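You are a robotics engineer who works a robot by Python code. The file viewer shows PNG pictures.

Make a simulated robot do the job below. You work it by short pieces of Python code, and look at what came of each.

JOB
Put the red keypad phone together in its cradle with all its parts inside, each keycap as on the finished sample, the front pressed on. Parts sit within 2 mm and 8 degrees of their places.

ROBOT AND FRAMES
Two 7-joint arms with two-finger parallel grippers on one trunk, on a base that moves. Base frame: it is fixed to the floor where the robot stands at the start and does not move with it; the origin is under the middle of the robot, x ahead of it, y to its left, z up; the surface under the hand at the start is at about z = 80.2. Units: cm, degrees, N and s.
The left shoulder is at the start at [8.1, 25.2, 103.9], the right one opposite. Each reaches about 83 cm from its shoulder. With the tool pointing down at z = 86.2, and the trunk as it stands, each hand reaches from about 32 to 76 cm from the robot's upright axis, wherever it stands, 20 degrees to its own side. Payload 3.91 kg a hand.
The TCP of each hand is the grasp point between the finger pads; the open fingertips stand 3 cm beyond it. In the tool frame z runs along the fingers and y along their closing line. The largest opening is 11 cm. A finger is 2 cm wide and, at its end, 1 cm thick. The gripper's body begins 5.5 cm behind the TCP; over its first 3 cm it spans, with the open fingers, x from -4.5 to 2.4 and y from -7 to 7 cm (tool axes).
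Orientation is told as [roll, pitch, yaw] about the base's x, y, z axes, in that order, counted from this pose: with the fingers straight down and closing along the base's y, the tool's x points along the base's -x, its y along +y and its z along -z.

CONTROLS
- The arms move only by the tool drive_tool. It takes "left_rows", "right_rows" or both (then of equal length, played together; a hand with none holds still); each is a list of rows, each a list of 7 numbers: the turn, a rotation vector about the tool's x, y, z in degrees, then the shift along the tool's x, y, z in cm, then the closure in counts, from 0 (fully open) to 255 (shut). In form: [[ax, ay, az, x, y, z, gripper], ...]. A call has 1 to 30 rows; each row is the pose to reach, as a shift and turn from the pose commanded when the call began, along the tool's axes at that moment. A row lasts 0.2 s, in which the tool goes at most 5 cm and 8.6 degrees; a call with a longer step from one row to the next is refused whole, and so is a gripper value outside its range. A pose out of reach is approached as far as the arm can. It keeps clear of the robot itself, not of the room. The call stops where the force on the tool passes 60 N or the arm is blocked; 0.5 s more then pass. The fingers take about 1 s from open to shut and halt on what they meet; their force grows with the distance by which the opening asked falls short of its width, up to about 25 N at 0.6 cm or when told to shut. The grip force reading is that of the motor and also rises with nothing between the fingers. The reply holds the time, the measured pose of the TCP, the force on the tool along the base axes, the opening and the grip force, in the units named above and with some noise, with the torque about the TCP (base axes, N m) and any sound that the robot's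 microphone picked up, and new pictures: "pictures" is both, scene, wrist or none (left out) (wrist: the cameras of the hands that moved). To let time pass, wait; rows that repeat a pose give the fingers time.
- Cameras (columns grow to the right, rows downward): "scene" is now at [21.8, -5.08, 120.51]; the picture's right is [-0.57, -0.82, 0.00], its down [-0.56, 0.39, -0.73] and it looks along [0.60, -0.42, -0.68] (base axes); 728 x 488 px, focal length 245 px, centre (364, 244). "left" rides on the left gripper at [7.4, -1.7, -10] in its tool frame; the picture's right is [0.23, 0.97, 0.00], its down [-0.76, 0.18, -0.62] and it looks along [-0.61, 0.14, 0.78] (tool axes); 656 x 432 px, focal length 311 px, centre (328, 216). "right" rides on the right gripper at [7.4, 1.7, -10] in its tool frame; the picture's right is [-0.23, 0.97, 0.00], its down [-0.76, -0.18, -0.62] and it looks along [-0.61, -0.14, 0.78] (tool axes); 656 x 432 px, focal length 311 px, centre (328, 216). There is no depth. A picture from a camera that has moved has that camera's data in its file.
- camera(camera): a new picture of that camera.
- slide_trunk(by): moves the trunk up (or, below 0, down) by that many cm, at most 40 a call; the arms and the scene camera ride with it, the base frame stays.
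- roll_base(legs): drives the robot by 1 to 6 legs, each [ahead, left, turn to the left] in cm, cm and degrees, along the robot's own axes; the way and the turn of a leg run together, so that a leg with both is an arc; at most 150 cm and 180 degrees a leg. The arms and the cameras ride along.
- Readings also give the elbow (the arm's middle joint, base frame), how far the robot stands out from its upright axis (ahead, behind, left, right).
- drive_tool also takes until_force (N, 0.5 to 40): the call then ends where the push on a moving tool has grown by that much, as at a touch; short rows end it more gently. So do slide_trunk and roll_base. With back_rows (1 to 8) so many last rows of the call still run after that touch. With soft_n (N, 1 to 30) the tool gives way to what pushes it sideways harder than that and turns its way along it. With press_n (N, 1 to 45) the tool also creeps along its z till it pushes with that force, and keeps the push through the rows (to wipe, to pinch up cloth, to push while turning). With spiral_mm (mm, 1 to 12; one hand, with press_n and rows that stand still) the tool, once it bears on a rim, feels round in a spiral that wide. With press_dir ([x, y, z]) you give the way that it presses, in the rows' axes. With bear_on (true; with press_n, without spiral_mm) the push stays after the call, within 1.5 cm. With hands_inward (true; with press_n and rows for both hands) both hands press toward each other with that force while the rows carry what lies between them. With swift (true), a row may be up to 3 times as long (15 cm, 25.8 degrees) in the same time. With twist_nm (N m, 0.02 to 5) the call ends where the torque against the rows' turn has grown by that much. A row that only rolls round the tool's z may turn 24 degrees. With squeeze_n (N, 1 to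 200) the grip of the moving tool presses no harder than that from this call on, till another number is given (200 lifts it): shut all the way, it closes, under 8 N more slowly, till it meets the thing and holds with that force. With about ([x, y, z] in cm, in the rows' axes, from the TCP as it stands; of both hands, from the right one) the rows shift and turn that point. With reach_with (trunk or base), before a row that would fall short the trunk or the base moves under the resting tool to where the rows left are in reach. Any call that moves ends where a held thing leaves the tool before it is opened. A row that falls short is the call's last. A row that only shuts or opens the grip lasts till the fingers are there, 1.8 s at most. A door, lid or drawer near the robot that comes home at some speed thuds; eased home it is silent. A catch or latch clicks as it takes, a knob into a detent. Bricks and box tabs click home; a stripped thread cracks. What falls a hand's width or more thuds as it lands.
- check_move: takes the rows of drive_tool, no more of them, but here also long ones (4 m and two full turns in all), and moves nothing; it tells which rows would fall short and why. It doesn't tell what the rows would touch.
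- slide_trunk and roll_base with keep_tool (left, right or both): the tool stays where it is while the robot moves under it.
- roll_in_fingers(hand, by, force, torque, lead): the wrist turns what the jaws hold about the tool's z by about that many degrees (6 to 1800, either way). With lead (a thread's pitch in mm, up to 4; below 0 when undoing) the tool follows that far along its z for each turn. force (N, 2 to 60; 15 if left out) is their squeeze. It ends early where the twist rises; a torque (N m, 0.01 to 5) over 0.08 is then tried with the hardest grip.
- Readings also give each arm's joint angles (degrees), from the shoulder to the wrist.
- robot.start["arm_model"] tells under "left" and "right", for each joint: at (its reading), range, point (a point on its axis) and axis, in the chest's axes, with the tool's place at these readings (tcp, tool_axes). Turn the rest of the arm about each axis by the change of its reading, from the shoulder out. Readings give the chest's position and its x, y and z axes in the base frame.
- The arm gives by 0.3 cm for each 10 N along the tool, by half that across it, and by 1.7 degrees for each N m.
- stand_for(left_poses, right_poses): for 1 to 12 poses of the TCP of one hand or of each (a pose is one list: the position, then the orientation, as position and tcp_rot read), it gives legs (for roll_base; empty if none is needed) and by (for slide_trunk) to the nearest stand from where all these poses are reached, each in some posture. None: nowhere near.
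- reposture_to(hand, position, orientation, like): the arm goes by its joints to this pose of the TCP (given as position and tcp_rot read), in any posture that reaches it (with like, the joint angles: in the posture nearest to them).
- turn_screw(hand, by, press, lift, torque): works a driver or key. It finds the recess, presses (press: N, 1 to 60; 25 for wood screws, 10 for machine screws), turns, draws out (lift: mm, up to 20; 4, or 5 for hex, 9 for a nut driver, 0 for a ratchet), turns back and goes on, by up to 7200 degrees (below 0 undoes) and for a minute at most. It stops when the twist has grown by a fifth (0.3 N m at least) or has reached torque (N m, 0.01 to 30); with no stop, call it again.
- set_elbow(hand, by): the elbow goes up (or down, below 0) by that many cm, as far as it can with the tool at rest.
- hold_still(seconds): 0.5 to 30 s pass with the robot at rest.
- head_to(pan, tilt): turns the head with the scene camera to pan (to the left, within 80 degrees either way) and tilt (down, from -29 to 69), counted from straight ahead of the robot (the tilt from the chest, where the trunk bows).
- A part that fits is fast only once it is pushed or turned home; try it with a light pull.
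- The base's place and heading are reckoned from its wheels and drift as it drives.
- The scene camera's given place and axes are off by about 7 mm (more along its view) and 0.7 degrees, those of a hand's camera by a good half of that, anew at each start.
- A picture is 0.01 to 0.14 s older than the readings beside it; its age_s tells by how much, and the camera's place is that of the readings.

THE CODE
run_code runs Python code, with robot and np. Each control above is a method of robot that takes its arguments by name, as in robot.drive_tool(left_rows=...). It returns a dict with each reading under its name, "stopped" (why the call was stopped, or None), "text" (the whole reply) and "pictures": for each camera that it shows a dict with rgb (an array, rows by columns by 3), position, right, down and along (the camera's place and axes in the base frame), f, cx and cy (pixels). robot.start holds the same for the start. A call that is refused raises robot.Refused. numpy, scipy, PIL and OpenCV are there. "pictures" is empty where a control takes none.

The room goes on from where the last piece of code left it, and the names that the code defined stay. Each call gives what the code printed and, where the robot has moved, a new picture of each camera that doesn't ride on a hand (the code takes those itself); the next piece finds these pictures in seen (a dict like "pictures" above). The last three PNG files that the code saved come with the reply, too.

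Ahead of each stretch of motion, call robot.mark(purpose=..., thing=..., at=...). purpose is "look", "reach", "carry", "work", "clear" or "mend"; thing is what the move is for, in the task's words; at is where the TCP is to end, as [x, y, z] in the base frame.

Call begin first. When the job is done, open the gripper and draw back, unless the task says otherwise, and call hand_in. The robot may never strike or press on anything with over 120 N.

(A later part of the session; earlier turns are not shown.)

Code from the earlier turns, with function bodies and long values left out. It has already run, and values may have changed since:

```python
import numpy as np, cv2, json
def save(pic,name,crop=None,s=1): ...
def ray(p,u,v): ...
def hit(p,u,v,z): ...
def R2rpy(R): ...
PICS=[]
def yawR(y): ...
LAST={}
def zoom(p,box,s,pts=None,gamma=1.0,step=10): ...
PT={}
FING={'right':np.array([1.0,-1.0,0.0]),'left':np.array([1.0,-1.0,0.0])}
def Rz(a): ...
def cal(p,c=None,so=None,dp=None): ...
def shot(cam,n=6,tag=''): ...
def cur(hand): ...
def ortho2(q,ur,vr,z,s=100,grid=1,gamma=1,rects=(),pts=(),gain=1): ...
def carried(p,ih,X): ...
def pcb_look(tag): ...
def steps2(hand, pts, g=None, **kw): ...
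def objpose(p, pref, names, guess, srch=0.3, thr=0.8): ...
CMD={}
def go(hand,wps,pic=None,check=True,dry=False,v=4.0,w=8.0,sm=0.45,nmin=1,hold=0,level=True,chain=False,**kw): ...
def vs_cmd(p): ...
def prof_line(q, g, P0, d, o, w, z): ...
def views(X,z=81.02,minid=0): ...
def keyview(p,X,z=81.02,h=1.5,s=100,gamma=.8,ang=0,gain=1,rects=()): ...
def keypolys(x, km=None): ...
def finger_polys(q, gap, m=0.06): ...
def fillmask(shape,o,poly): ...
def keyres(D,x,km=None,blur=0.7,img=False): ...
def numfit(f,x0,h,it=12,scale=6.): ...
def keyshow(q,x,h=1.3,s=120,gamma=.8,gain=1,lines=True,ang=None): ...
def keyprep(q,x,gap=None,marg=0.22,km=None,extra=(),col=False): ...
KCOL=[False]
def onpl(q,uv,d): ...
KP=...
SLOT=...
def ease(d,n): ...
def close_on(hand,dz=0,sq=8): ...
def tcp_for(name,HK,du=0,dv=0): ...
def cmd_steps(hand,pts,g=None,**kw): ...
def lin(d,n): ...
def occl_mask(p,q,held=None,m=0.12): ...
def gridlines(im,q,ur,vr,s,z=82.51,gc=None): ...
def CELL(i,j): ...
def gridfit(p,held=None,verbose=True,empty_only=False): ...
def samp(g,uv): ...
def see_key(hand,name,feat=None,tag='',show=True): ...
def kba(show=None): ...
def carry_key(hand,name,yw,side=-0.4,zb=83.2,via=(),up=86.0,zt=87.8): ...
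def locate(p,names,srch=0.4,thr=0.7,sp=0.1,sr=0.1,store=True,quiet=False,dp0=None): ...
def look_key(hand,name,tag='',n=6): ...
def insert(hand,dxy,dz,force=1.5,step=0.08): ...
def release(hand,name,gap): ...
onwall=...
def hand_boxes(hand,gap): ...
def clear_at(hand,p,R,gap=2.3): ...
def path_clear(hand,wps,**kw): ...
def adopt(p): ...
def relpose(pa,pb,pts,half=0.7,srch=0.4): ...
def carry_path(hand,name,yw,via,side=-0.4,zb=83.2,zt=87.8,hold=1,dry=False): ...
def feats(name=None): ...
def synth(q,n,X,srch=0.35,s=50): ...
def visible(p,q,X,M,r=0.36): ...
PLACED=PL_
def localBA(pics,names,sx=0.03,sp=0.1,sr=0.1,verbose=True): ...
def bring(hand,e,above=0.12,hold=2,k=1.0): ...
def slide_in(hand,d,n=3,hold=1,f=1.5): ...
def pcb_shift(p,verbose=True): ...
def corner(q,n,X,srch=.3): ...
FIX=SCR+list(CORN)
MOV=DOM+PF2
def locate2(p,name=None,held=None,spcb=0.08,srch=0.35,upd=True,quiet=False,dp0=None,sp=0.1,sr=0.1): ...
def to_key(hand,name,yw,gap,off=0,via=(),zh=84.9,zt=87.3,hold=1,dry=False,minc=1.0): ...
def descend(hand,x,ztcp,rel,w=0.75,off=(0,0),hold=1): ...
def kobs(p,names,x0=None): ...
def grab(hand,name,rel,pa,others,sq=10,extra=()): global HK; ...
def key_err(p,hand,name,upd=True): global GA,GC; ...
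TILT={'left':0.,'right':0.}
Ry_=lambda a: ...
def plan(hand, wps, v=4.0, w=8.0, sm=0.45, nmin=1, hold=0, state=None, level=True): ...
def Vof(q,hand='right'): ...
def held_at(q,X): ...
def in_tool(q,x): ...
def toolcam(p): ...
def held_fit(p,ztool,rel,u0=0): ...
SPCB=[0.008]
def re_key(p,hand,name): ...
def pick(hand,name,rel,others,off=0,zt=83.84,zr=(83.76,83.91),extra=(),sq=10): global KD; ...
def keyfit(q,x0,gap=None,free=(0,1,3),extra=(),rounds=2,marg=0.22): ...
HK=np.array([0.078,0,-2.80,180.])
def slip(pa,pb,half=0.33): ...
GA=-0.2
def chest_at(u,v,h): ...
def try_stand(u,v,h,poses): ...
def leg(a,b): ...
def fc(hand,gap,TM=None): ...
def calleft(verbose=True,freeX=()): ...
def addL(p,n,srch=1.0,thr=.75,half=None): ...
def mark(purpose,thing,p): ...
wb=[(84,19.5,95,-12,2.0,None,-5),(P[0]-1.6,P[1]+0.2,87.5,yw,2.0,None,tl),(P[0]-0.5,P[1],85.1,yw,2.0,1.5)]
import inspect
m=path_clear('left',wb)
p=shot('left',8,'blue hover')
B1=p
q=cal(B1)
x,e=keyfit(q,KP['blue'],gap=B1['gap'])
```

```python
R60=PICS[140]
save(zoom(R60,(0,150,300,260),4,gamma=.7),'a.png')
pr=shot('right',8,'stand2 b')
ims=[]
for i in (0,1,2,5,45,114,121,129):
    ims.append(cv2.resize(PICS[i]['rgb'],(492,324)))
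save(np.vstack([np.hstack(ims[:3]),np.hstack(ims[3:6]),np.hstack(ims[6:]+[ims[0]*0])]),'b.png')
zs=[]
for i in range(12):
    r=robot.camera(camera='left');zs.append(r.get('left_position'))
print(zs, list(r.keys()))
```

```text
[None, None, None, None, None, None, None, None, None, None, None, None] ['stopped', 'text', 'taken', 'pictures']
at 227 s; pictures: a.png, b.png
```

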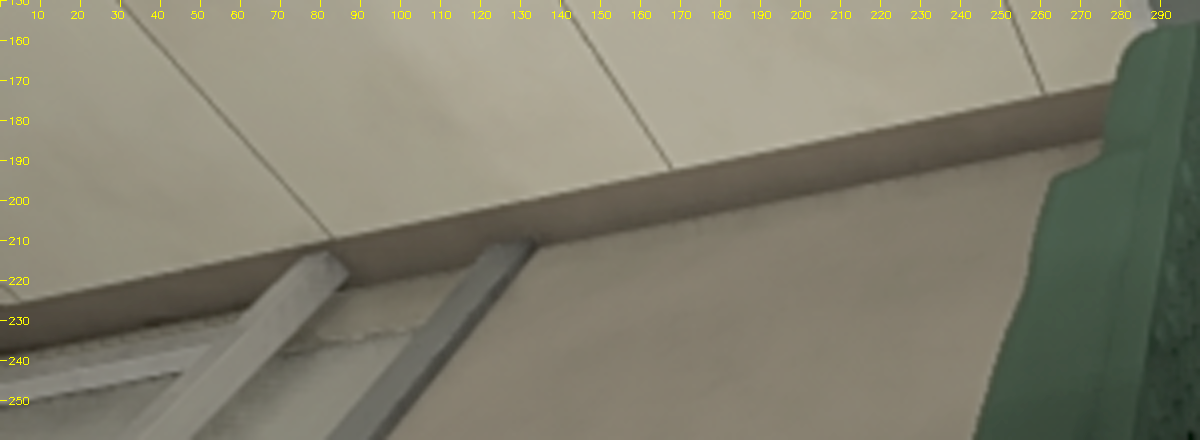

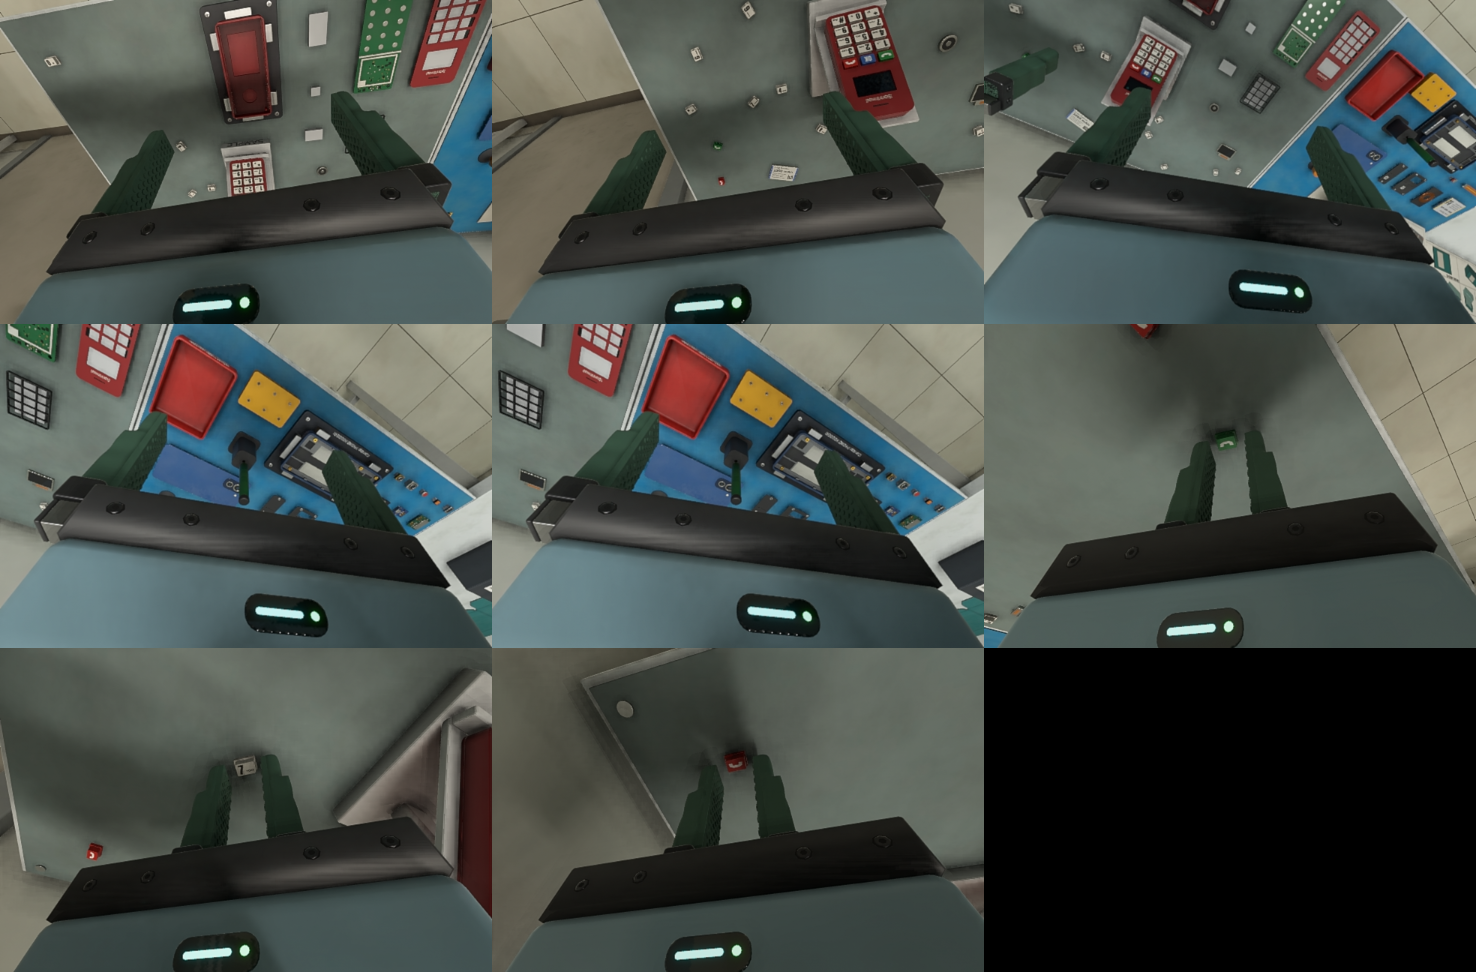

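```python
q=cal(R60)
for px in [(5,226),(83.5,209.5),(168,192.3),(261,173.3)]: print('floor line',hit(q,*px,0).round(1))
for px in [(5,237),(87,222),(135,211),(270,185)]:
    r_=ray(q,*px);print('skirt top',[(q['position']+r_*(u-q['position'][0])/r_[0]).round(1).tolist() for u in(98,99,100)])
print(B1['raw'][0],B1['tp'][0],LAST['r']['left_position'])
```

```text
floor line [  92.1 -187.2    0. ]
floor line [  91.9 -147.6    0. ]
floor line [  92.  -108.8    0. ]
floor line [ 92.  -69.7   0. ]
skirt top [[98.0, -194.4, -1.0], [99.0, -197.2, -2.8], [100.0, -199.9, -4.5]]
skirt top [[98.0, -150.8, 0.1], [99.0, -152.8, -1.7], [100.0, -154.9, -3.4]]
skirt top [[98.0, -128.3, -1.1], [99.0, -129.9, -2.9], [100.0, -131.6, -4.6]]
skirt top [[98.0, -68.4, -0.5], [99.0, -69.0, -2.2], [100.0, -69.7, -4.0]]
[92.89766251 16.72598659 84.99796999] [92.91141707 16.79947676 85.00973752] [92.12, -20.22, 85.03]
at 227 s; pictures: none, as the robot has not moved
```

```python
KP['blue']=np.array([93.256,18.341,81.02,-11.78])
kobs(B1,['blue','2','1']);KD=kba([B1['id']]);q=adopt(B1);print(KP['blue'],KP['2'],KP['1'],in_tool(q,KP['blue']))
yaw=KP['blue'][3];tp=np.r_[KP['blue'][:2]-(Rz(yaw)@[.22,0,0])[:2],83.96]
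print(tp,clear_at('left',tp,yawR(yaw)@Ry_(TILT['left'])),TILT, R2rpy(yawR(yaw)@Ry_(TILT['left'])))
```

```text
141 [('blue', [93.26, 18.34, 81.02, -11.78], 5.2), ('2', [88.38, 14.17, 81.02, 294.31], 7.9), ('1', [93.51, 2.22, 81.02, 221.61], 9.7)]
  pic 141 tcp [92.466 18.319 85.02 ] sd z 0.047
  tcp [92.466 18.319 85.02 ] tcp-cmd [ 0.131  0.003 -0.08 ]
[ 93.27934205  18.3069381   81.02       -11.78      ] [ 88.4012837   14.13146532  81.02       294.6677502 ] [ 93.53990133   2.17300065  81.02       222.05      ] [ 0.81380584  0.10975957 -3.998376   -3.57216039]
[93.06397553 18.35185206 83.96      ] (np.float64(0.716918657042072), 'box-wall') {'left': -9.0, 'right': 0.0} [  0.    -9.   -11.78]
at 227 s; pictures: none, as the robot has not moved
```

```python
def descend(hand,x,ztcp,rel,w=0.75,off=(0,0),hold=1,ph=None,**kw):
    ph=ph or [p for p in PICS if p['cam']==hand][-1]
    q=cal(ph);res=q['tp']-CMD[hand][0];yaw=x[3]-rel
    tgt=np.r_[x[:2]-(Rz(yaw)@np.r_[off,0])[:2],ztcp];d=tgt-CMD[hand][0]-w*res;dy=(yaw-R2rpy(CMD[hand][1])[2]+180)%360-180
    D=(*d,dy);return cmd_steps(hand,ease(D,max(2,int(np.ceil(np.linalg.norm(d)/0.45))))+[D]*hold,**kw)
r=descend('left',KP['blue'],83.97,0,w=0.9,off=(0.22,0),until_force=3)
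p=shot('left',8,'blue low');B2=p;kobs(p,['blue','2','1']);KD=kba([B1['id'],p['id']]);q=adopt(p);pre=in_tool(q,KP['blue'])
print('in tool',pre.round(3),'fk z %.3f raw %.3f'%(p['tp'][0][2],p['raw'][0][2]),R2rpy(q['R']).round(2))
KCOL[0]=True;x=KP['blue']
save(np.hstack([keyshow(q,x,s=160,gain=1.6),keyshow(q,x,s=160,lines=False,gain=1.6)]),'a.png');save(p,'b.png',s=1.5)
```

```text
left t=228.0 p=[93.51 16.81 84.03] rpy=[-0.02 -8.95] yaw=-12.98 gap=1.95 gf=0.1 F=[-0.6 -0.1 -0.1] el=[ 65.  35. 103.] q=[121, 48, -87, 68, -96, 82, -152] 
   fk moved [ 0.597  0.011 -0.983] [ 0.03 -0.06 -3.65] asked [ 0.611  0.033 -1.058 -3.78 ]
143 [('blue', [93.25, 18.39, 81.02, -11.96], 4.9), ('2', [88.38, 14.21, 81.02, 294.43], 7.7), ('1', [93.51, 2.28, 81.02, 221.38], 10.3)]
  pic 141 tcp [92.466 18.319 85.02 ] sd z 0.038
  pic 143 tcp [93.065 18.298 84.036] sd z 0.036
  tcp [93.065 18.298 84.036] tcp-cmd [ 0.119 -0.051 -0.006]
in tool [ 0.209  0.059 -3.015  0.092] fk z 84.027 raw 83.968 [ -0.05  -8.97 -11.86]
at 228 s; pictures: scene, a.png, b.png
```

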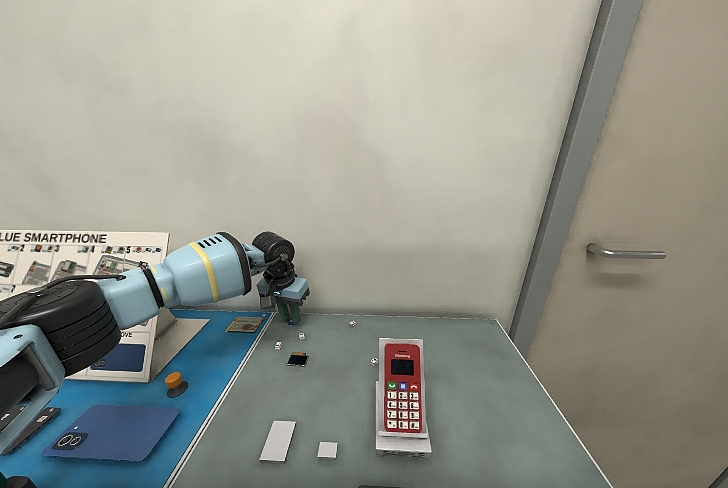

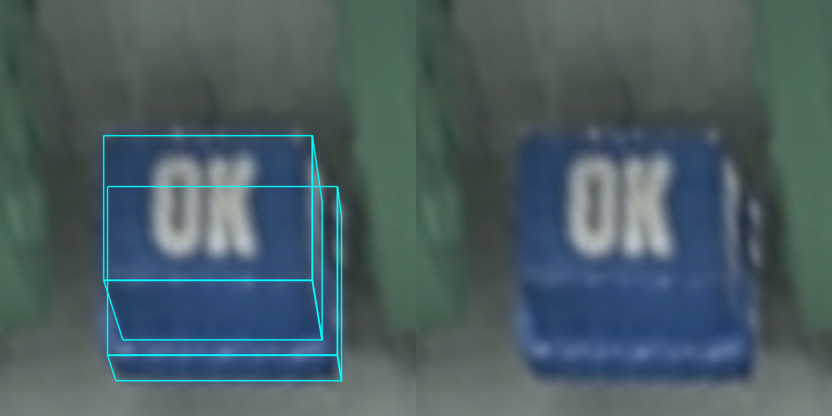

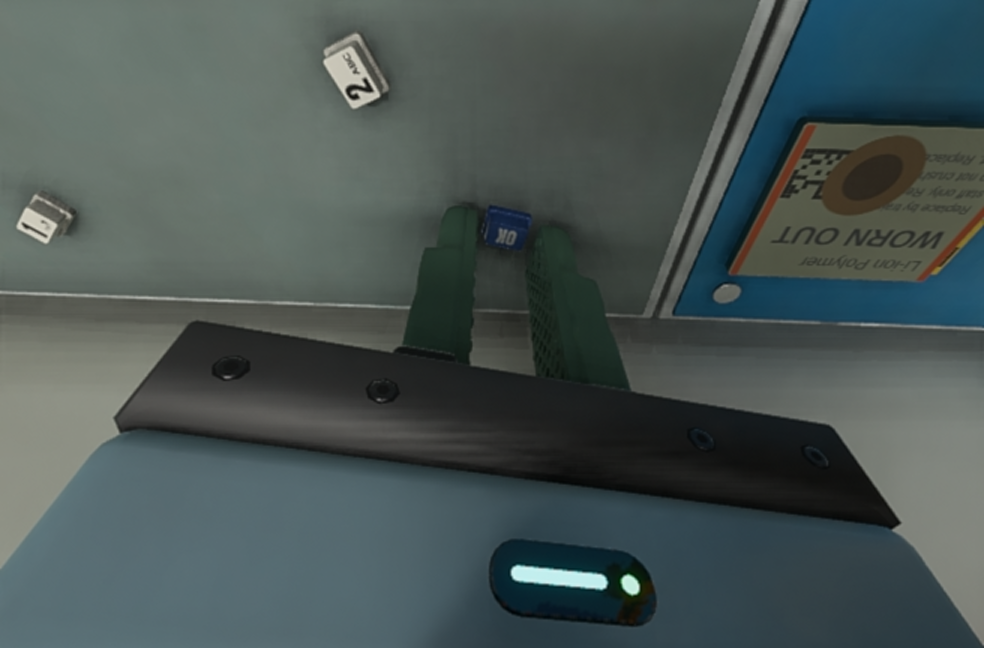

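```python
r=cmd_steps('left',[(0,0.03,-0.075,0)]*2)
p=shot('left',8,'blue low2');B3=p;kobs(p,['blue','2','1']);KD=kba([B1['id'],B2['id'],p['id']]);q=adopt(p);pre=in_tool(q,KP['blue'])
print('in tool',pre.round(3),'fk z %.3f raw %.3f'%(p['tp'][0][2],p['raw'][0][2]),R2rpy(q['R']).round(2))
if 83.90<q['tp'][2]<84.0:
    p,ok=grab('left','blue',0,p,['2','1'],sq=10);B4=p;print(HK);save(p,'b.png',s=1.5)
```

```text
left t=228.4 p=[93.51 16.91 83.93] rpy=[-0.05 -8.94] yaw=-12.88 gap=1.95 gf=0.1 F=[0.3 0.4 0.4] el=[ 65.  35. 103.] q=[121, 48, -87, 68, -96, 82, -152] 
   fk moved [ 0.002  0.098 -0.094] [-0.03  0.02  0.1 ] asked [ 0.     0.03  -0.075  0.   ]
144 [('blue', [93.29, 18.35, 81.02, -12.22], 4.5), ('2', [88.41, 14.17, 81.02, 294.44], 7.8), ('1', [93.56, 2.22, 81.02, 221.64], 10.9)]
  pic 141 tcp [92.466 18.318 85.013] sd z 0.033
  pic 143 tcp [93.064 18.296 84.029] sd z 0.032
  pic 144 tcp [93.043 18.429 83.922] sd z 0.032
  tcp [93.043 18.429 83.922] tcp-cmd [ 0.097  0.05  -0.045]
in tool [ 0.253 -0.069 -2.902  0.014] fk z 83.933 raw 83.831 [ -0.06  -8.94 -11.78]
left t=229.2 p=[93.48 16.86 83.93] rpy=[-0.05 -8.95] yaw=-12.98 gap=1.29 gf=9.2 F=[ 0.3  0.5 -0.1] el=[ 65.  35. 103.] q=[121, 48, -87, 68, -96, 82, -152] 
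   extra: {'left_mean force': [-0.2, 0.28, 0.16]}
   fk moved [-0.031 -0.05   0.002]
[88.4 14.1 81. ] 1.0 [93.5  2.2 81. ] 0.99 
  moved [ 0.    -0.005 -0.016] res [[-0.01, -0.03], [0.02, 0.05]]
  expected [ 0.251 -0.066 -2.886  0.038]
  held [ 0.297  0.    -2.886  0.   ] 3.7
  grip ok [ 0.265  0.    -2.831  0.   ]
[ 0.26503612  0.         -2.83130561  0.        ]
at 229 s; pictures: scene, a.png, b.png
```

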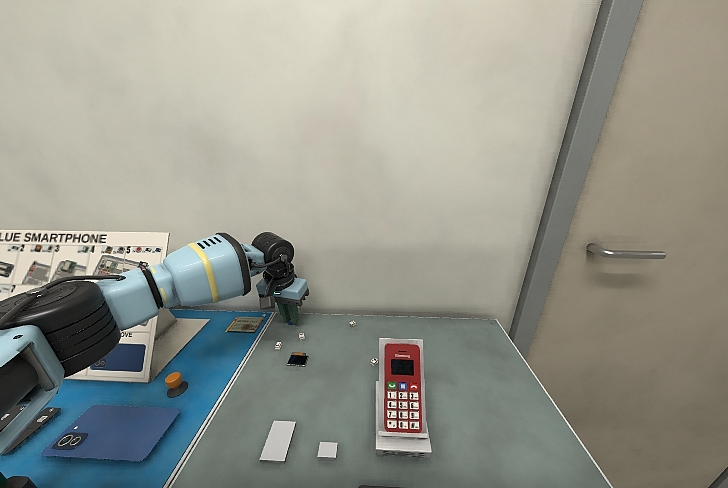

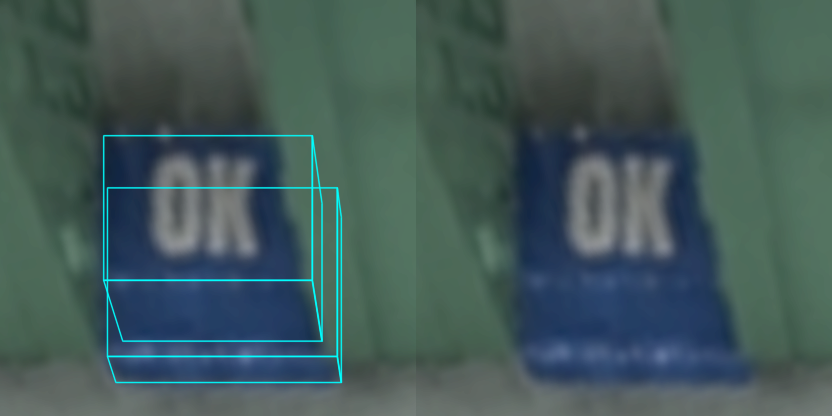

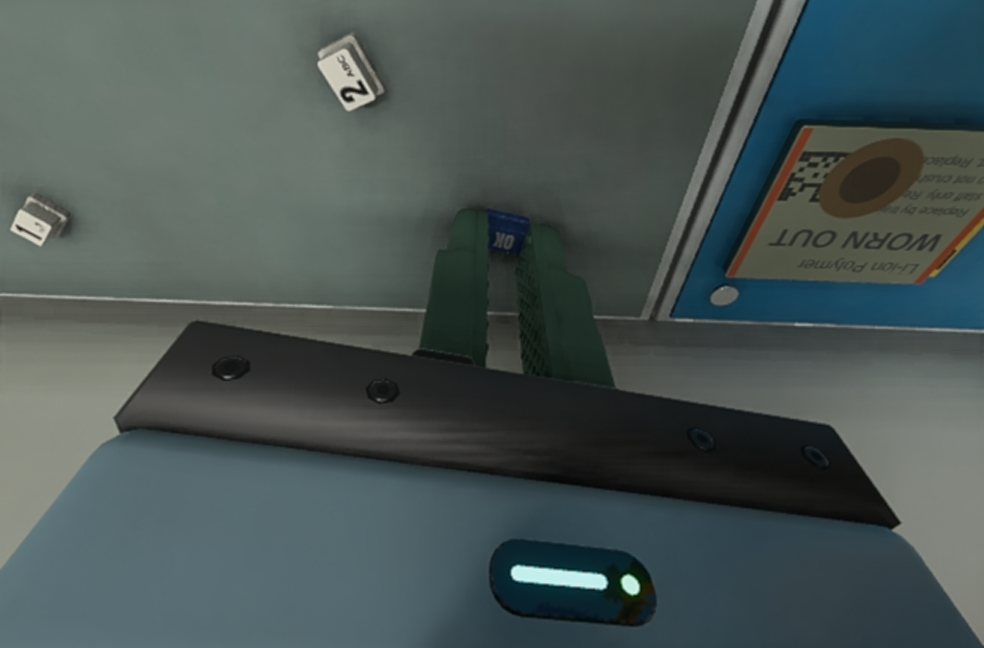

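```python
print(tcp_for('blue',HK),SLOT,PLACED)
via=[(88,16.5,88.5,-10,None),(66,4,89,-3,None)]
carry_path('left','blue',0,via,side=0.0,zb=83.3,dry=True)
```

```text
(array([52.46189385, -6.23323823]), np.float64(-0.44000000000000067)) {'green': (0, 0), 'blue': (0, 1), 'red': (0, 2), '1': (1, 0), '2': (1, 1), '3': (1, 2), '4': (2, 0), '5': (2, 1), '6': (2, 2), '7': (3, 0), '8': (3, 1), '9': (3, 2), '*': (4, 0), '0': (4, 1), '#': (4, 2)} {'9': array([48.70711546, -7.86436886, 83.07      , -0.33      ]), '6': array([50.02709357, -7.87197147, 83.07      , -0.33      ]), '8': array([48.71675664, -6.17118465, 83.07      , -0.38921224]), '*': array([47.42372848, -4.46309535, 83.07      , -0.19904908]), '4': array([50.06162566, -4.45170224, 83.07      , -0.50249665]), '3': array([51.35845184, -7.98995756, 83.07      ,  1.60647517]), 'green': array([52.74046383, -4.56622006, 83.07      , -0.60399042]), '7': array([48.83, -4.49, 83.07,  0.  ]), 'red': array([52.71371363, -7.95522283, 83.07      , -0.44      ])}
rows 17 min clearance 0.88 box-wall at row 0 [0.9, 1.8, 4.1, 7.2, 10.5, 11.2, 9.1, 7.2, 6.4, 6.2, 5.2, 4.7, 6.4, 8.6, 10.2, 10.8, 10.9]
18 every row is in reach
at 229 s; pictures: scene
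```

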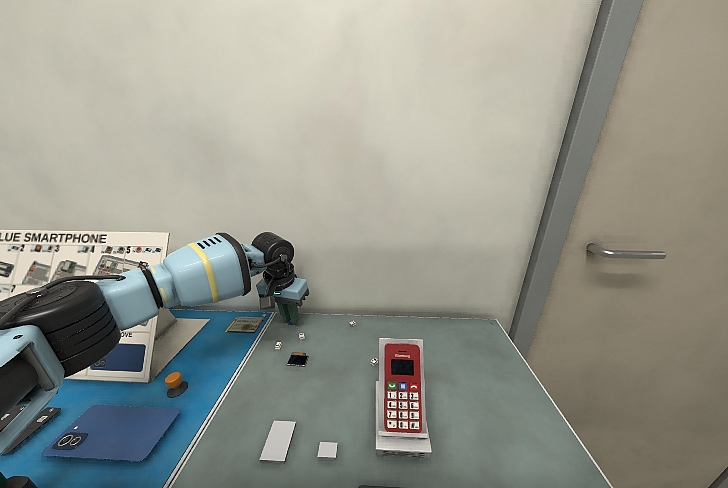

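```python
r=carry_path('left','blue',0,via,side=0.4,zb=83.3)
p=shot('left',8,'blue over');B5=p;save(p,'b.png',s=1.5)
SLY=0.0
t,hk=held_fit(p,HK[2],HK[3],HK[0]);slip(B4,p)
q=cal(p);print(q['tp'],R2rpy(q['R']))
save(ortho2(q,(45,60),(-11,-1.5),82.57,s=60,gain=1.4,gamma=.8,pts=[PT[n] for n in FIX+MOV]),'a.png')
```

```text
rows 17 min clearance 0.88 box-wall at row 0 [0.9, 1.8, 4.1, 7.2, 10.4, 11.3, 9.1, 7.2, 6.4, 6.3, 5.3, 4.8, 6.4, 8.6, 10.2, 10.8, 10.9]
left t=232.9 p=[52.31 -6.57 87.04] rpy=[ 0.11 -8.86] yaw=-1.76 gap=1.28 gf=8.2 F=[-0.1  0.3  0. ] el=[ 68.  18. 105.] q=[127, 19, -88, 130, -92, 96, -50] 
  held [ 0.244  0.    -2.831  0.   ] 5.6
  slip in fingers [ 0.004 -0.002  0.   ] 0.95
[52.30930893 -5.80681604 87.04376212] [ 0.1127616  -8.86428495 -0.63994092]
at 233 s; pictures: scene, b.png, a.png
```

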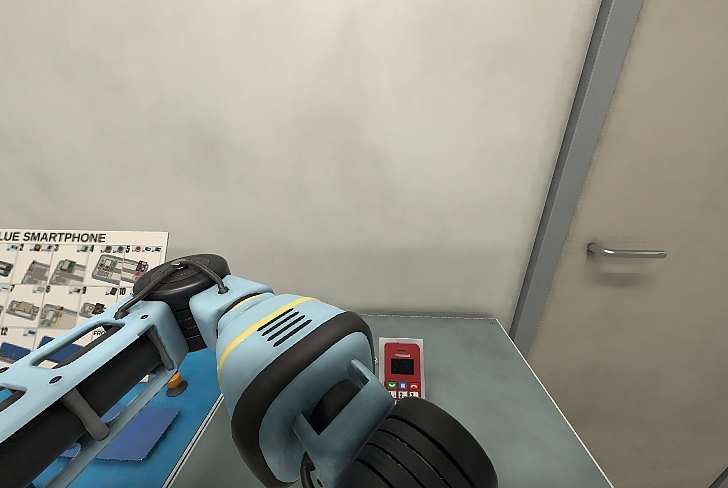

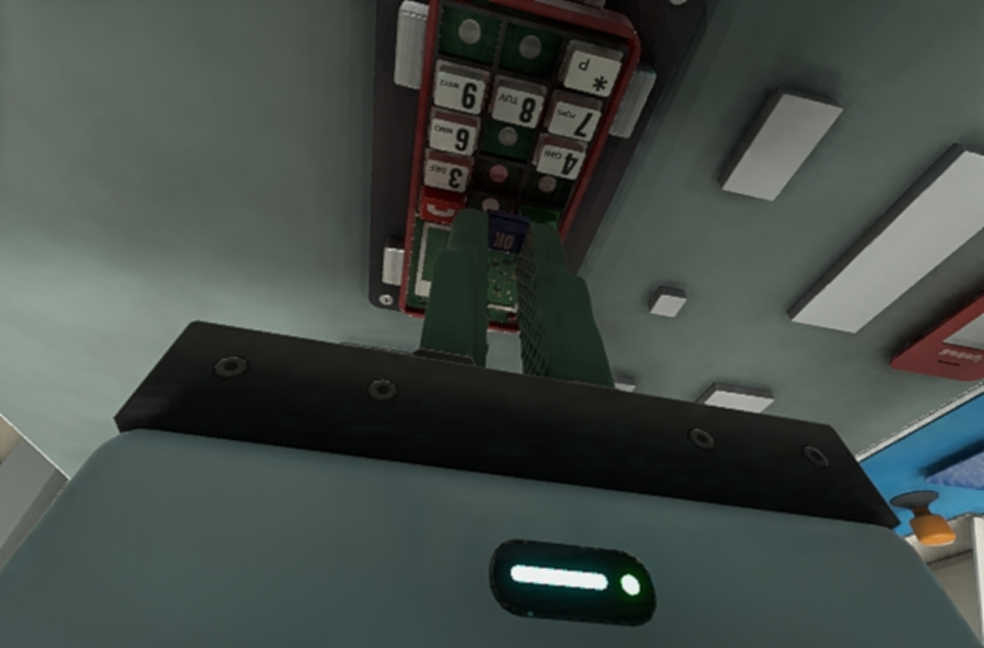

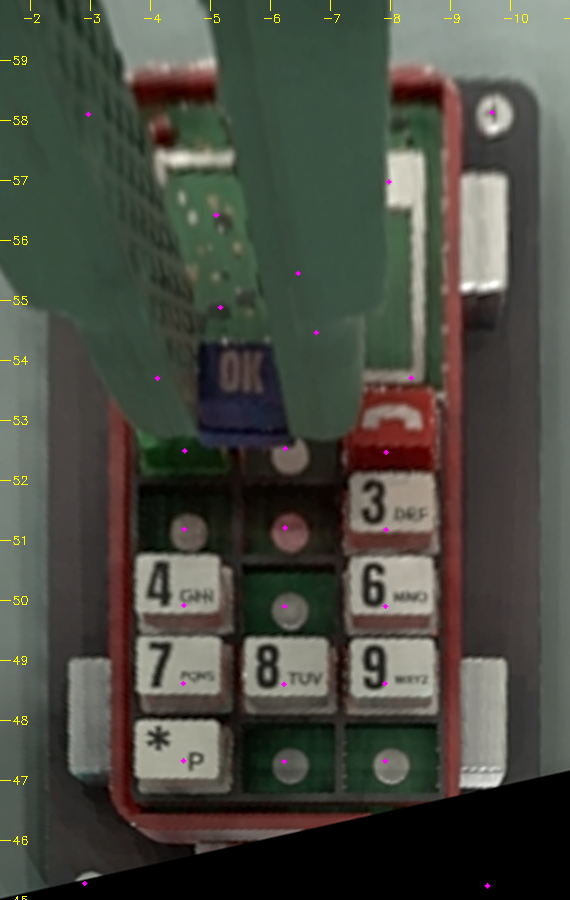

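```python
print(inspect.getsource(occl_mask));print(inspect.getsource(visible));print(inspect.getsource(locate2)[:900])
SPCB[0]=0.01
e=re_key(B5,'left','blue')
q=cal(B5);print(B5['loc'].keys())
save(ortho2(q,(45,60),(-11,-1.5),82.57,s=60,gain=1.4,gamma=.8,pts=[PT[n] for n in FIX+MOV]),'a.png')
```

```text
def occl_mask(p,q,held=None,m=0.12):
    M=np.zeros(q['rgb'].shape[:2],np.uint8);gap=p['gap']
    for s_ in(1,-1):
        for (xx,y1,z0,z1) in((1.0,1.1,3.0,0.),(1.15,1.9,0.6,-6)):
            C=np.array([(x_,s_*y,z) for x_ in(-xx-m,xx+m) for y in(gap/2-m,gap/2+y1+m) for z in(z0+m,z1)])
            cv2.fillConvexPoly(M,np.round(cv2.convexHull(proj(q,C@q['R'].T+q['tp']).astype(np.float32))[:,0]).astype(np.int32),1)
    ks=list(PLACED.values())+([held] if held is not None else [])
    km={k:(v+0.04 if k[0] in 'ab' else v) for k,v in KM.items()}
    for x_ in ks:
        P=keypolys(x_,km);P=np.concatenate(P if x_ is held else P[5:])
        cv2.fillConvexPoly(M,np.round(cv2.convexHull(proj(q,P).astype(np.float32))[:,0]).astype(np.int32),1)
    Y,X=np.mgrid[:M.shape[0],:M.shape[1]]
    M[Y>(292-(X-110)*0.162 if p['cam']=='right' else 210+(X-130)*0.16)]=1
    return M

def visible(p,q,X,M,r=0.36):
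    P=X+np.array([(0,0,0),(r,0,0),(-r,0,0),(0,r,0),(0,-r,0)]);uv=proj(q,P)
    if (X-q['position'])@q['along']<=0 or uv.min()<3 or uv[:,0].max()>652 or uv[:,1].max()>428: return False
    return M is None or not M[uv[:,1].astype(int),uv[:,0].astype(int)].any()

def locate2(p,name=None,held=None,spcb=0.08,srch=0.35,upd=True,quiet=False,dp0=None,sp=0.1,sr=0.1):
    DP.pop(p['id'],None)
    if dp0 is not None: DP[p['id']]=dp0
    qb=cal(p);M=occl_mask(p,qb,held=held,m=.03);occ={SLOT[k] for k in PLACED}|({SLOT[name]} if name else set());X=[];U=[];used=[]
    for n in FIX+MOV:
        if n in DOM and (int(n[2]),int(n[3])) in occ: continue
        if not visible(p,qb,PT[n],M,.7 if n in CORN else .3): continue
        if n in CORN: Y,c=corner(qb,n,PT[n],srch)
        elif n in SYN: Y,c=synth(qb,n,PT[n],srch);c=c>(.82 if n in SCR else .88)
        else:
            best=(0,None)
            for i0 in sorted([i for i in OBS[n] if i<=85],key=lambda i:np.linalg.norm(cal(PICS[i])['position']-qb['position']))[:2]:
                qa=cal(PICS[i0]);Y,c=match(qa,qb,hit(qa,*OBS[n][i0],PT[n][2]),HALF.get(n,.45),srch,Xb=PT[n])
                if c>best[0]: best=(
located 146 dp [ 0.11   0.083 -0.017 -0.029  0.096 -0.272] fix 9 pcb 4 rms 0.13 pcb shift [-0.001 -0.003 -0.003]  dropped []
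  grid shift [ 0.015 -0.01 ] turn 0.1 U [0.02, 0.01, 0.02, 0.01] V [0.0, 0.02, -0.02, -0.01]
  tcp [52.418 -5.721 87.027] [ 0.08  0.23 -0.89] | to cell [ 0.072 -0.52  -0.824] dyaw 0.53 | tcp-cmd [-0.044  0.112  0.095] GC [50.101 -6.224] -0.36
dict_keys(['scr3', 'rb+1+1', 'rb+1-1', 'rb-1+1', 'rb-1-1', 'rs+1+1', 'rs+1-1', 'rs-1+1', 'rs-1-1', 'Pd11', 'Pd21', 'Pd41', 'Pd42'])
at 233 s; pictures: a.png
```

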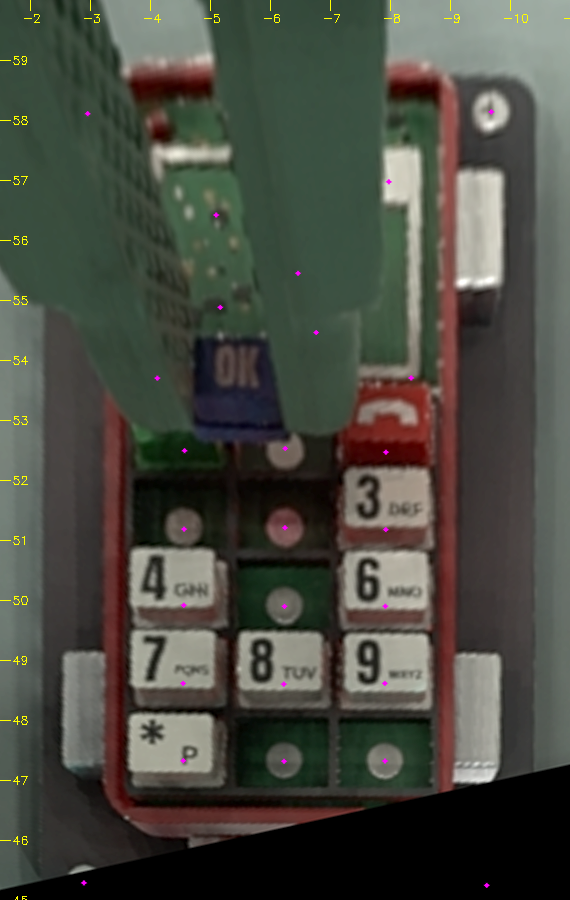

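```python
HK[0]=0.257
def bring(hand,e,above=0.12,hold=2,k=1.0,dy=0):
    d=(e[0]*k,e[1]*k);dz=e[2]+above
    return cmd_steps(hand,[(*d,dz*0.35,dy)]+[(*d,dz,dy)]*(1+hold))
r=bring('left',e+[0.008,0,0],above=0.12,dy=0.45)
p,e=look_key('left','blue');B6=p;q=cal(p)
def cellview(q,name,z=82.57,h=1.8,s=170,gain=2.0):
    c=CELL(*SLOT[name]);return ortho2(q,(c[0]-h,c[0]+h),(c[1]-h,c[1]+h),z,s=s,gain=gain,gamma=.7,rects=[(c[0],c[1],GA,.6,.8,82.57)])
save(cellview(q,'blue'),'a.png')
```

```text
left t=233.8 p=[52.42 -6.94 86.32] rpy=[ 0.02 -8.92] yaw=-1.15 gap=1.28 gf=9.0 F=[-0.7  0.5  0.3] el=[ 68.  18. 105.] q=[126, 18, -89, 130, -94, 95, -50] 
   extra: {'left_mean force': [0.07, 0.08, -0.03]}
   fk moved [ 0.112 -0.369 -0.724] [-0.09 -0.06  0.59] asked [ 0.08  -0.52  -0.704  0.45 ]
located 147 dp [ 0.089  0.069 -0.027  0.008  0.152 -0.385] fix 9 pcb 5 rms 0.18 pcb shift [ 0.001 -0.003 -0.029]  dropped []
  grid shift [-0.005  0.015] turn -0.0 U [0.0, -0.0] V [0.01, 0.03, 0.04, 0.02, 0.0]
  tcp [52.516 -6.103 86.292] [ 0.02  0.23 -0.42] | to cell [-0.021 -0.124 -0.09 ] dyaw 0.06 | tcp-cmd [-0.026  0.251  0.065] GC [50.098 -6.21 ] -0.36
at 234 s; pictures: scene, a.png
```

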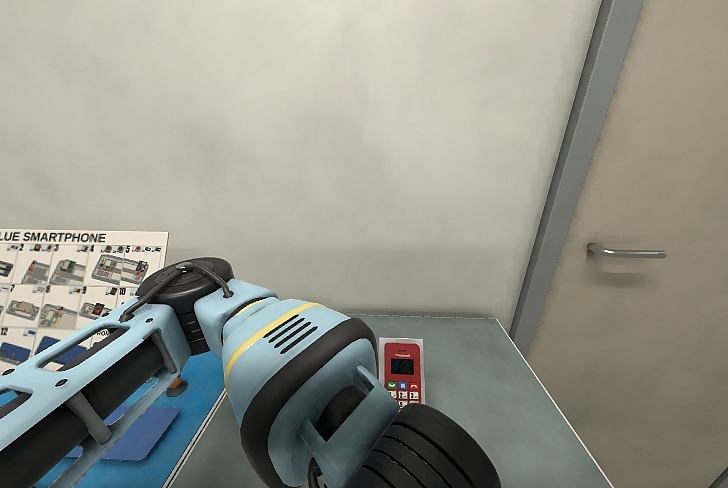

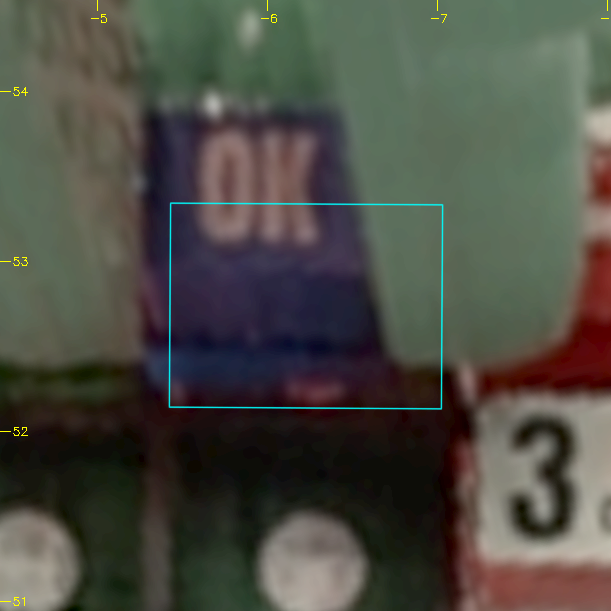

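```python
def slide_in(hand,d,n=3,hold=1,f=1.5):
    R=cur(hand)[1];kw={} if abs(TILT[hand])<1 else dict(press_dir=(R.T@[0,0,-1.]).round(4).tolist())
    return cmd_steps(hand,lin((d[0],d[1],0,0),n)+[(d[0],d[1],0,0)]*hold,press_n=f,**kw)
r=slide_in('left',(-0.02,-0.125),2,2);print(r['text'][-300:])
SPCB[0]=0.03
p,e=look_key('left','blue');B7=p;q=cal(p);slip(B6,p)
save(cellview(q,'blue'),'a.png')
```

```text
left t=234.8 p=[52.39 -7.04 86.19] rpy=[ 0.07 -8.89] yaw=-1.26 gap=1.28 gf=8.6 F=[-0.6  0.6  1.8] el=[ 67.  18. 105.] q=[126, 18, -89, 129, -94, 95, -50] 
   extra: {'left_mean force': [0.35, -0.1, 1.65]}
   fk moved [-0.031 -0.103 -0.13 ] [ 0.05  0.03 -0.1 ] asked [-0.02  -0.125  0.     0.   ]
of: [120.0, -220.0]
trunk travel left (down, up): [-29.9, 21.5]
robot x, y, heading: [17.36, -5.66, -42.5]
stands out: [47.1, 31.6, 39.0, 58.6]
chest position: [21.94, -10.1, 104.67]
chest axes: [[0.6096, -0.5647, -0.5563], [0.6795, 0.7336, 0.0], [0.4081, -0.378, 0.831]]
head pan, tilt: [22.0, 22.0]
located 148 dp [ 0.13   0.071 -0.008 -0.036  0.121 -0.268] fix 9 pcb 4 rms 0.18 pcb shift [-0.004 -0.008 -0.018]  dropped []
  grid shift [-0.005  0.   ] turn 0.2 U [-0.01, -0.0] V [0.01, 0.02, -0.01, -0.01]
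  tcp [52.528 -6.204 86.181] [ 0.03  0.23 -0.4 ] | to cell [-0.036 -0.015  0.021] dyaw 0.20 | tcp-cmd [ 0.006  0.274 -0.046] GC [50.094 -6.21 ] -0.2
  slip in fingers [-0.001 -0.001  0.   ] 1.0
at 235 s; pictures: scene, a.png
```

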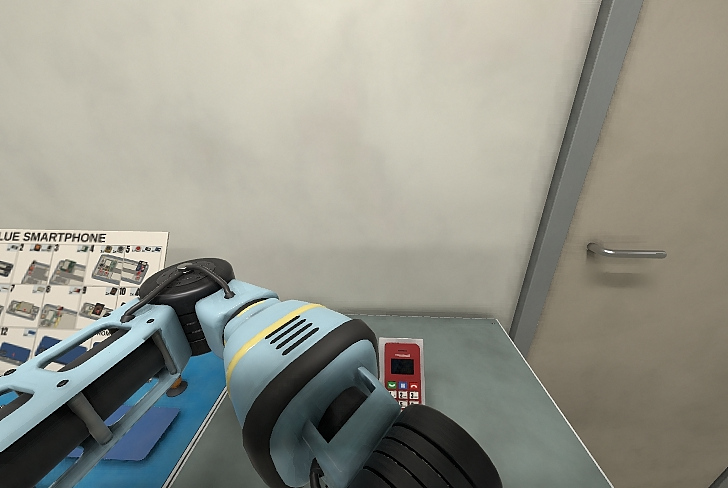

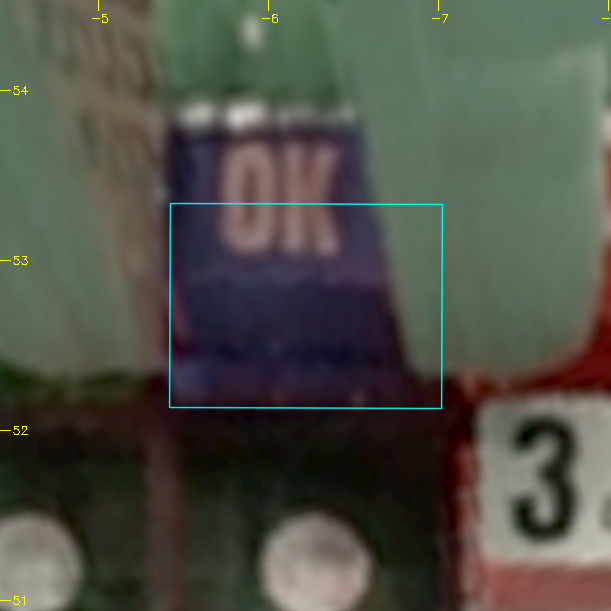

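```python
r=slide_in('left',(-0.05,-0.015),1,2)
p,e=look_key('left','blue');B8=p;q=cal(p);slip(B6,p)
save(cellview(q,'blue'),'a.png')
```

```text
left t=235.7 p=[52.34 -7.08 86.19] rpy=[ 0.04 -8.89] yaw=-1.16 gap=1.28 gf=8.4 F=[ 0.6 -0.3  2.4] el=[ 68.  18. 105.] q=[126, 18, -89, 129, -94, 95, -50] 
   extra: {'left_mean force': [0.48, -0.21, 1.94]}
   fk moved [-0.047 -0.039 -0.002] [-0.02 -0.    0.09] asked [-0.05  -0.015  0.     0.   ]
located 149 dp [ 0.085  0.055 -0.022 -0.028  0.133 -0.367] fix 9 pcb 4 rms 0.17 pcb shift [-0.006 -0.009 -0.016]  dropped []
  grid shift [-0.04  -0.005] turn -0.0 U [-0.04, -0.03] V [-0.0, -0.0, -0.0, -0.01]
  tcp [52.437 -6.261 86.165] [ 0.01  0.24 -0.4 ] | to cell [0.031 0.038 0.037] dyaw 0.20 | tcp-cmd [-0.034  0.233 -0.062] GC [50.07  -6.215] -0.2
  slip in fingers [-0.    -0.001  0.   ] 1.0
at 236 s; pictures: scene, a.png
```

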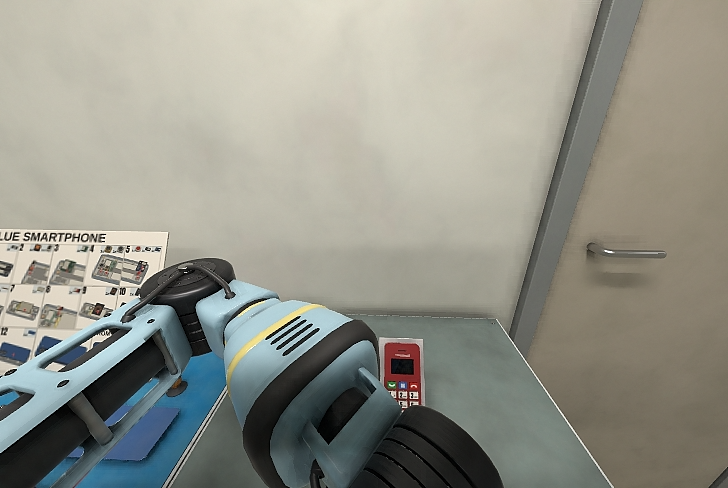

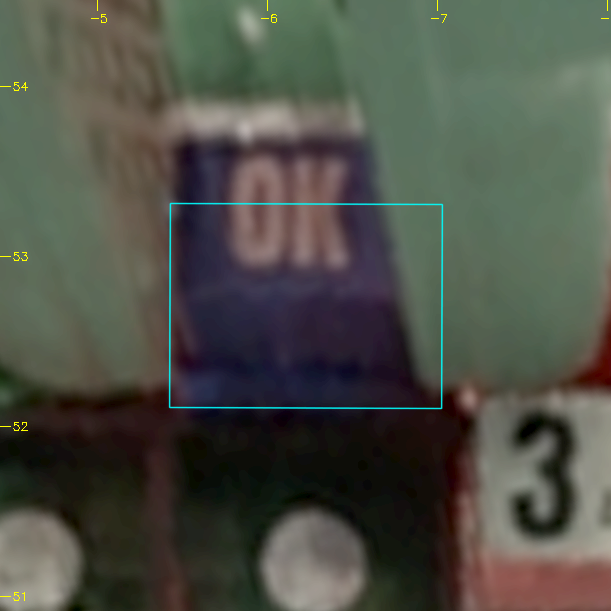

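```python
SPCB[0]=0.05
out=release('left','blue',1.75,lift=0.05);B9=PICS[-1];save(B9,'b.png',s=1.5)
```

```text
left t=236.4 p=[52.35 -7.08 86.18] rpy=[ 0.04 -8.89] yaw=-1.15 gap=1.76 gf=0.1 F=[ 0.1  0.1 -0.4] el=[ 68.  18. 105.] q=[126, 18, -89, 129, -94, 95, -50] 
   fk moved [ 0.007  0.006 -0.004] 0.0 asked [0.   0.   0.05 1.75] 0
located 150 dp [ 0.076  0.095  0.003 -0.058  0.113 -0.353] fix 8 pcb 5 rms 0.20 pcb shift [ 0.005  0.001 -0.019]  dropped []
  grid shift [0.01  0.065] turn 0.1 U [0.01, 0.01] V [-0.05, 0.08, 0.06, 0.06]
  placed [52.76  -6.114 83.07   0.885] 5.1 off cell [0.039 0.045] tcp [52.435 -6.216 86.186] tcp-cmd [-0.037  0.278 -0.041]
at 236 s; pictures: scene, a.png, b.png
```

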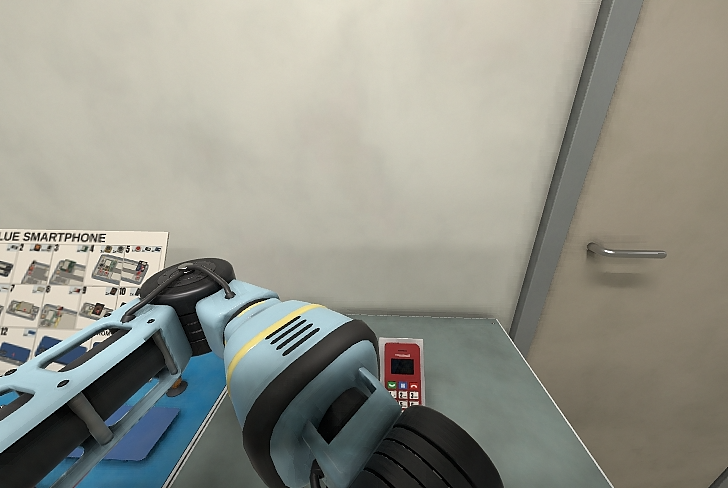

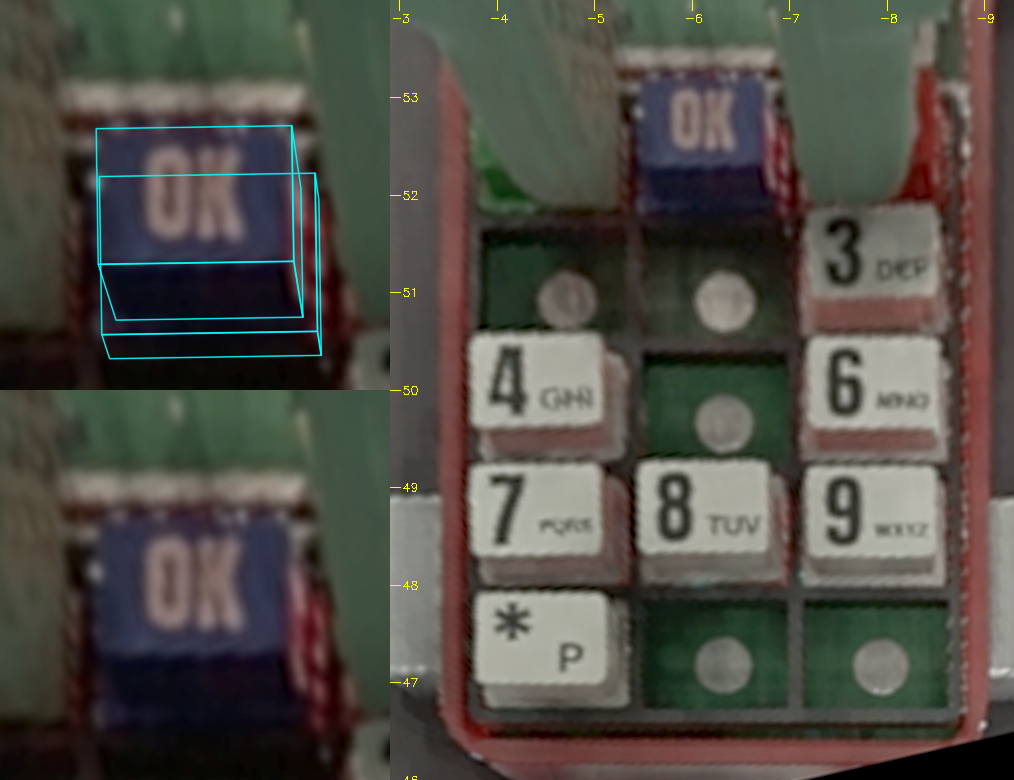

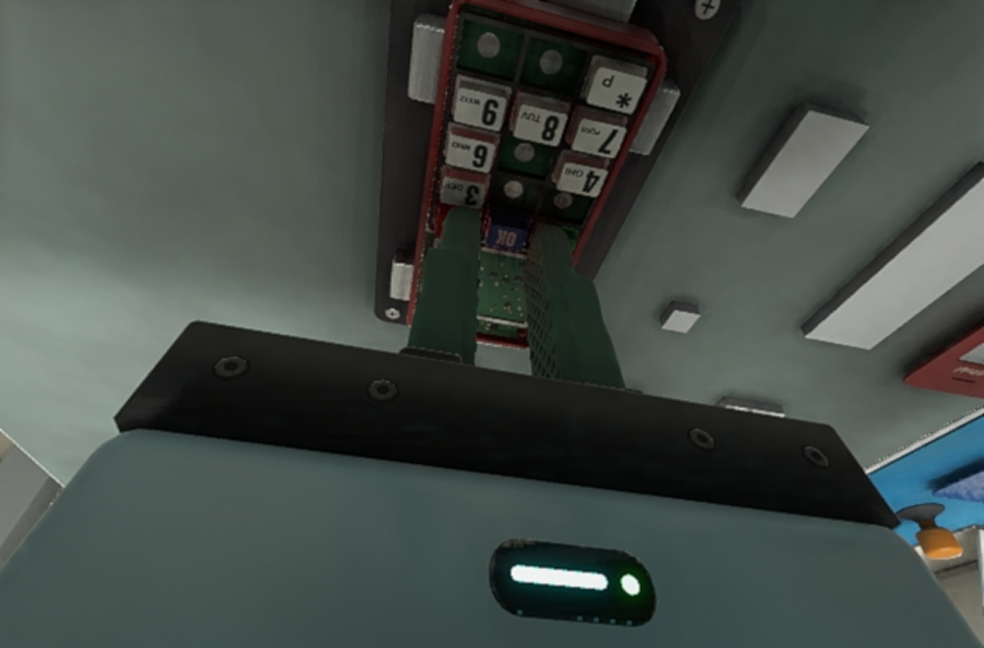

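```python
k=KP['1'];print(k)
def tiltgrip(t,cx,dep,w=0.97):
    t=np.radians(abs(t));c=np.array([3.02*np.sin(t)-w*np.cos(t),-3.02*np.cos(t)-w*np.sin(t)]);return c[0]+cx,c[1]+dep
for t in(-18,-20,-22,-24,-26):
    for cx in(0.5,0.6):
        ut,zt=tiltgrip(t,cx,0.40);yw=42
        tp=np.r_[k[:2]-(Rz(yw)@[ut,0,0])[:2],81.02-zt];R=yawR(yw)@Ry_(t)
        c=CELL(1,0);tp2=np.r_[c-(Rz(180)@[ut,0,0])[:2],83.2-zt];R2=yawR(180)@Ry_(t)
        print(t,cx,round(ut,3),round(zt,3),tp.round(2),clear_at('left',tp,R),clear_at('left',tp2,R2))
print(CMD['left'][0],TILT)
```

```text
[ 93.54161392   2.1819196   81.02       222.05      ]
-18 0.5 0.511 -2.772 [93.16  1.84 83.79] (np.float64(0.3906600578053343), 'body-wall') (np.float64(6.324535918158112), 'cam-sample')
-18 0.6 0.611 -2.772 [93.09  1.77 83.79] (np.float64(0.46497454035306873), 'body-wall') (np.float64(6.248129231871798), 'cam-sample')
-20 0.5 0.621 -2.77 [93.08  1.77 83.79] (np.float64(0.6280823127022899), 'body-wall') (np.float64(5.84977083066959), 'cam-sample')
-20 0.6 0.721 -2.77 [93.01  1.7  83.79] (np.float64(0.7023967952500385), 'body-wall') (np.float64(5.771853093680319), 'cam-sample')
-22 0.5 0.732 -2.763 [93.    1.69 83.78] (np.float64(0.8657334116175548), 'body-wall') (np.float64(5.3850779103627024), 'cam-sample')
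-22 0.6 0.832 -2.763 [92.92  1.63 83.78] (np.float64(0.9400478941653034), 'body-wall') (np.float64(5.305253910687094), 'cam-sample')
-24 0.5 0.842 -2.753 [92.92  1.62 83.77] (np.float64(1.1033238132944518), 'body-wall') (np.float64(4.923548104704811), 'cam-sample')
-24 0.6 0.942 -2.753 [92.84  1.55 83.77] (np.float64(1.1776382958422005), 'body-wall') (np.float64(4.847726247929597), 'cam-sample')
-26 0.5 0.952 -2.74 [92.83  1.54 83.76] (np.float64(1.3405640504265364), 'body-wall') (np.float64(4.466943740620525), 'cam-sample')
-26 0.6 1.052 -2.74 [92.76  1.48 83.76] (np.float64(1.4148785329742708), 'body-wall') (np.float64(4.388492884558456), 'cam-sample')
[52.47194693 -6.49368393 86.16632476] {'left': -9.0, 'right': 0.0}
at 236 s; pictures: none, as the robot has not moved
```

```python
ut,zt1=tiltgrip(-22,0.5,0.40);yw=42.0
P=k[:2]-(Rz(yw)@[ut,0,0])[:2];c=CMD['left'][0]
w1=[(c[0],c[1],87.5,None,None,1.6),(64,3,90,10,2.3,None,-12),(84,5,89.5,34,2.3,None,-20),(P[0]-1.2,P[1]+0.3,87.0,yw,2.3,None,-22),(P[0]-0.15,P[1],84.95,yw,2.3,1.5,-22)]
m=path_clear('left',w1);go('left',w1,chain=True,hold=1,dry=True)
```

```text
rows 16 min clearance 1.02 body-wall at row 15 [10.8, 10.1, 8.3, 6.0, 5.2, 5.6, 5.0, 3.7, 2.5, 2.1, 1.2, 2.2, 3.6, 1.7, 1.2, 1.0]
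17 every row is in reach
at 236 s; pictures: scene
```

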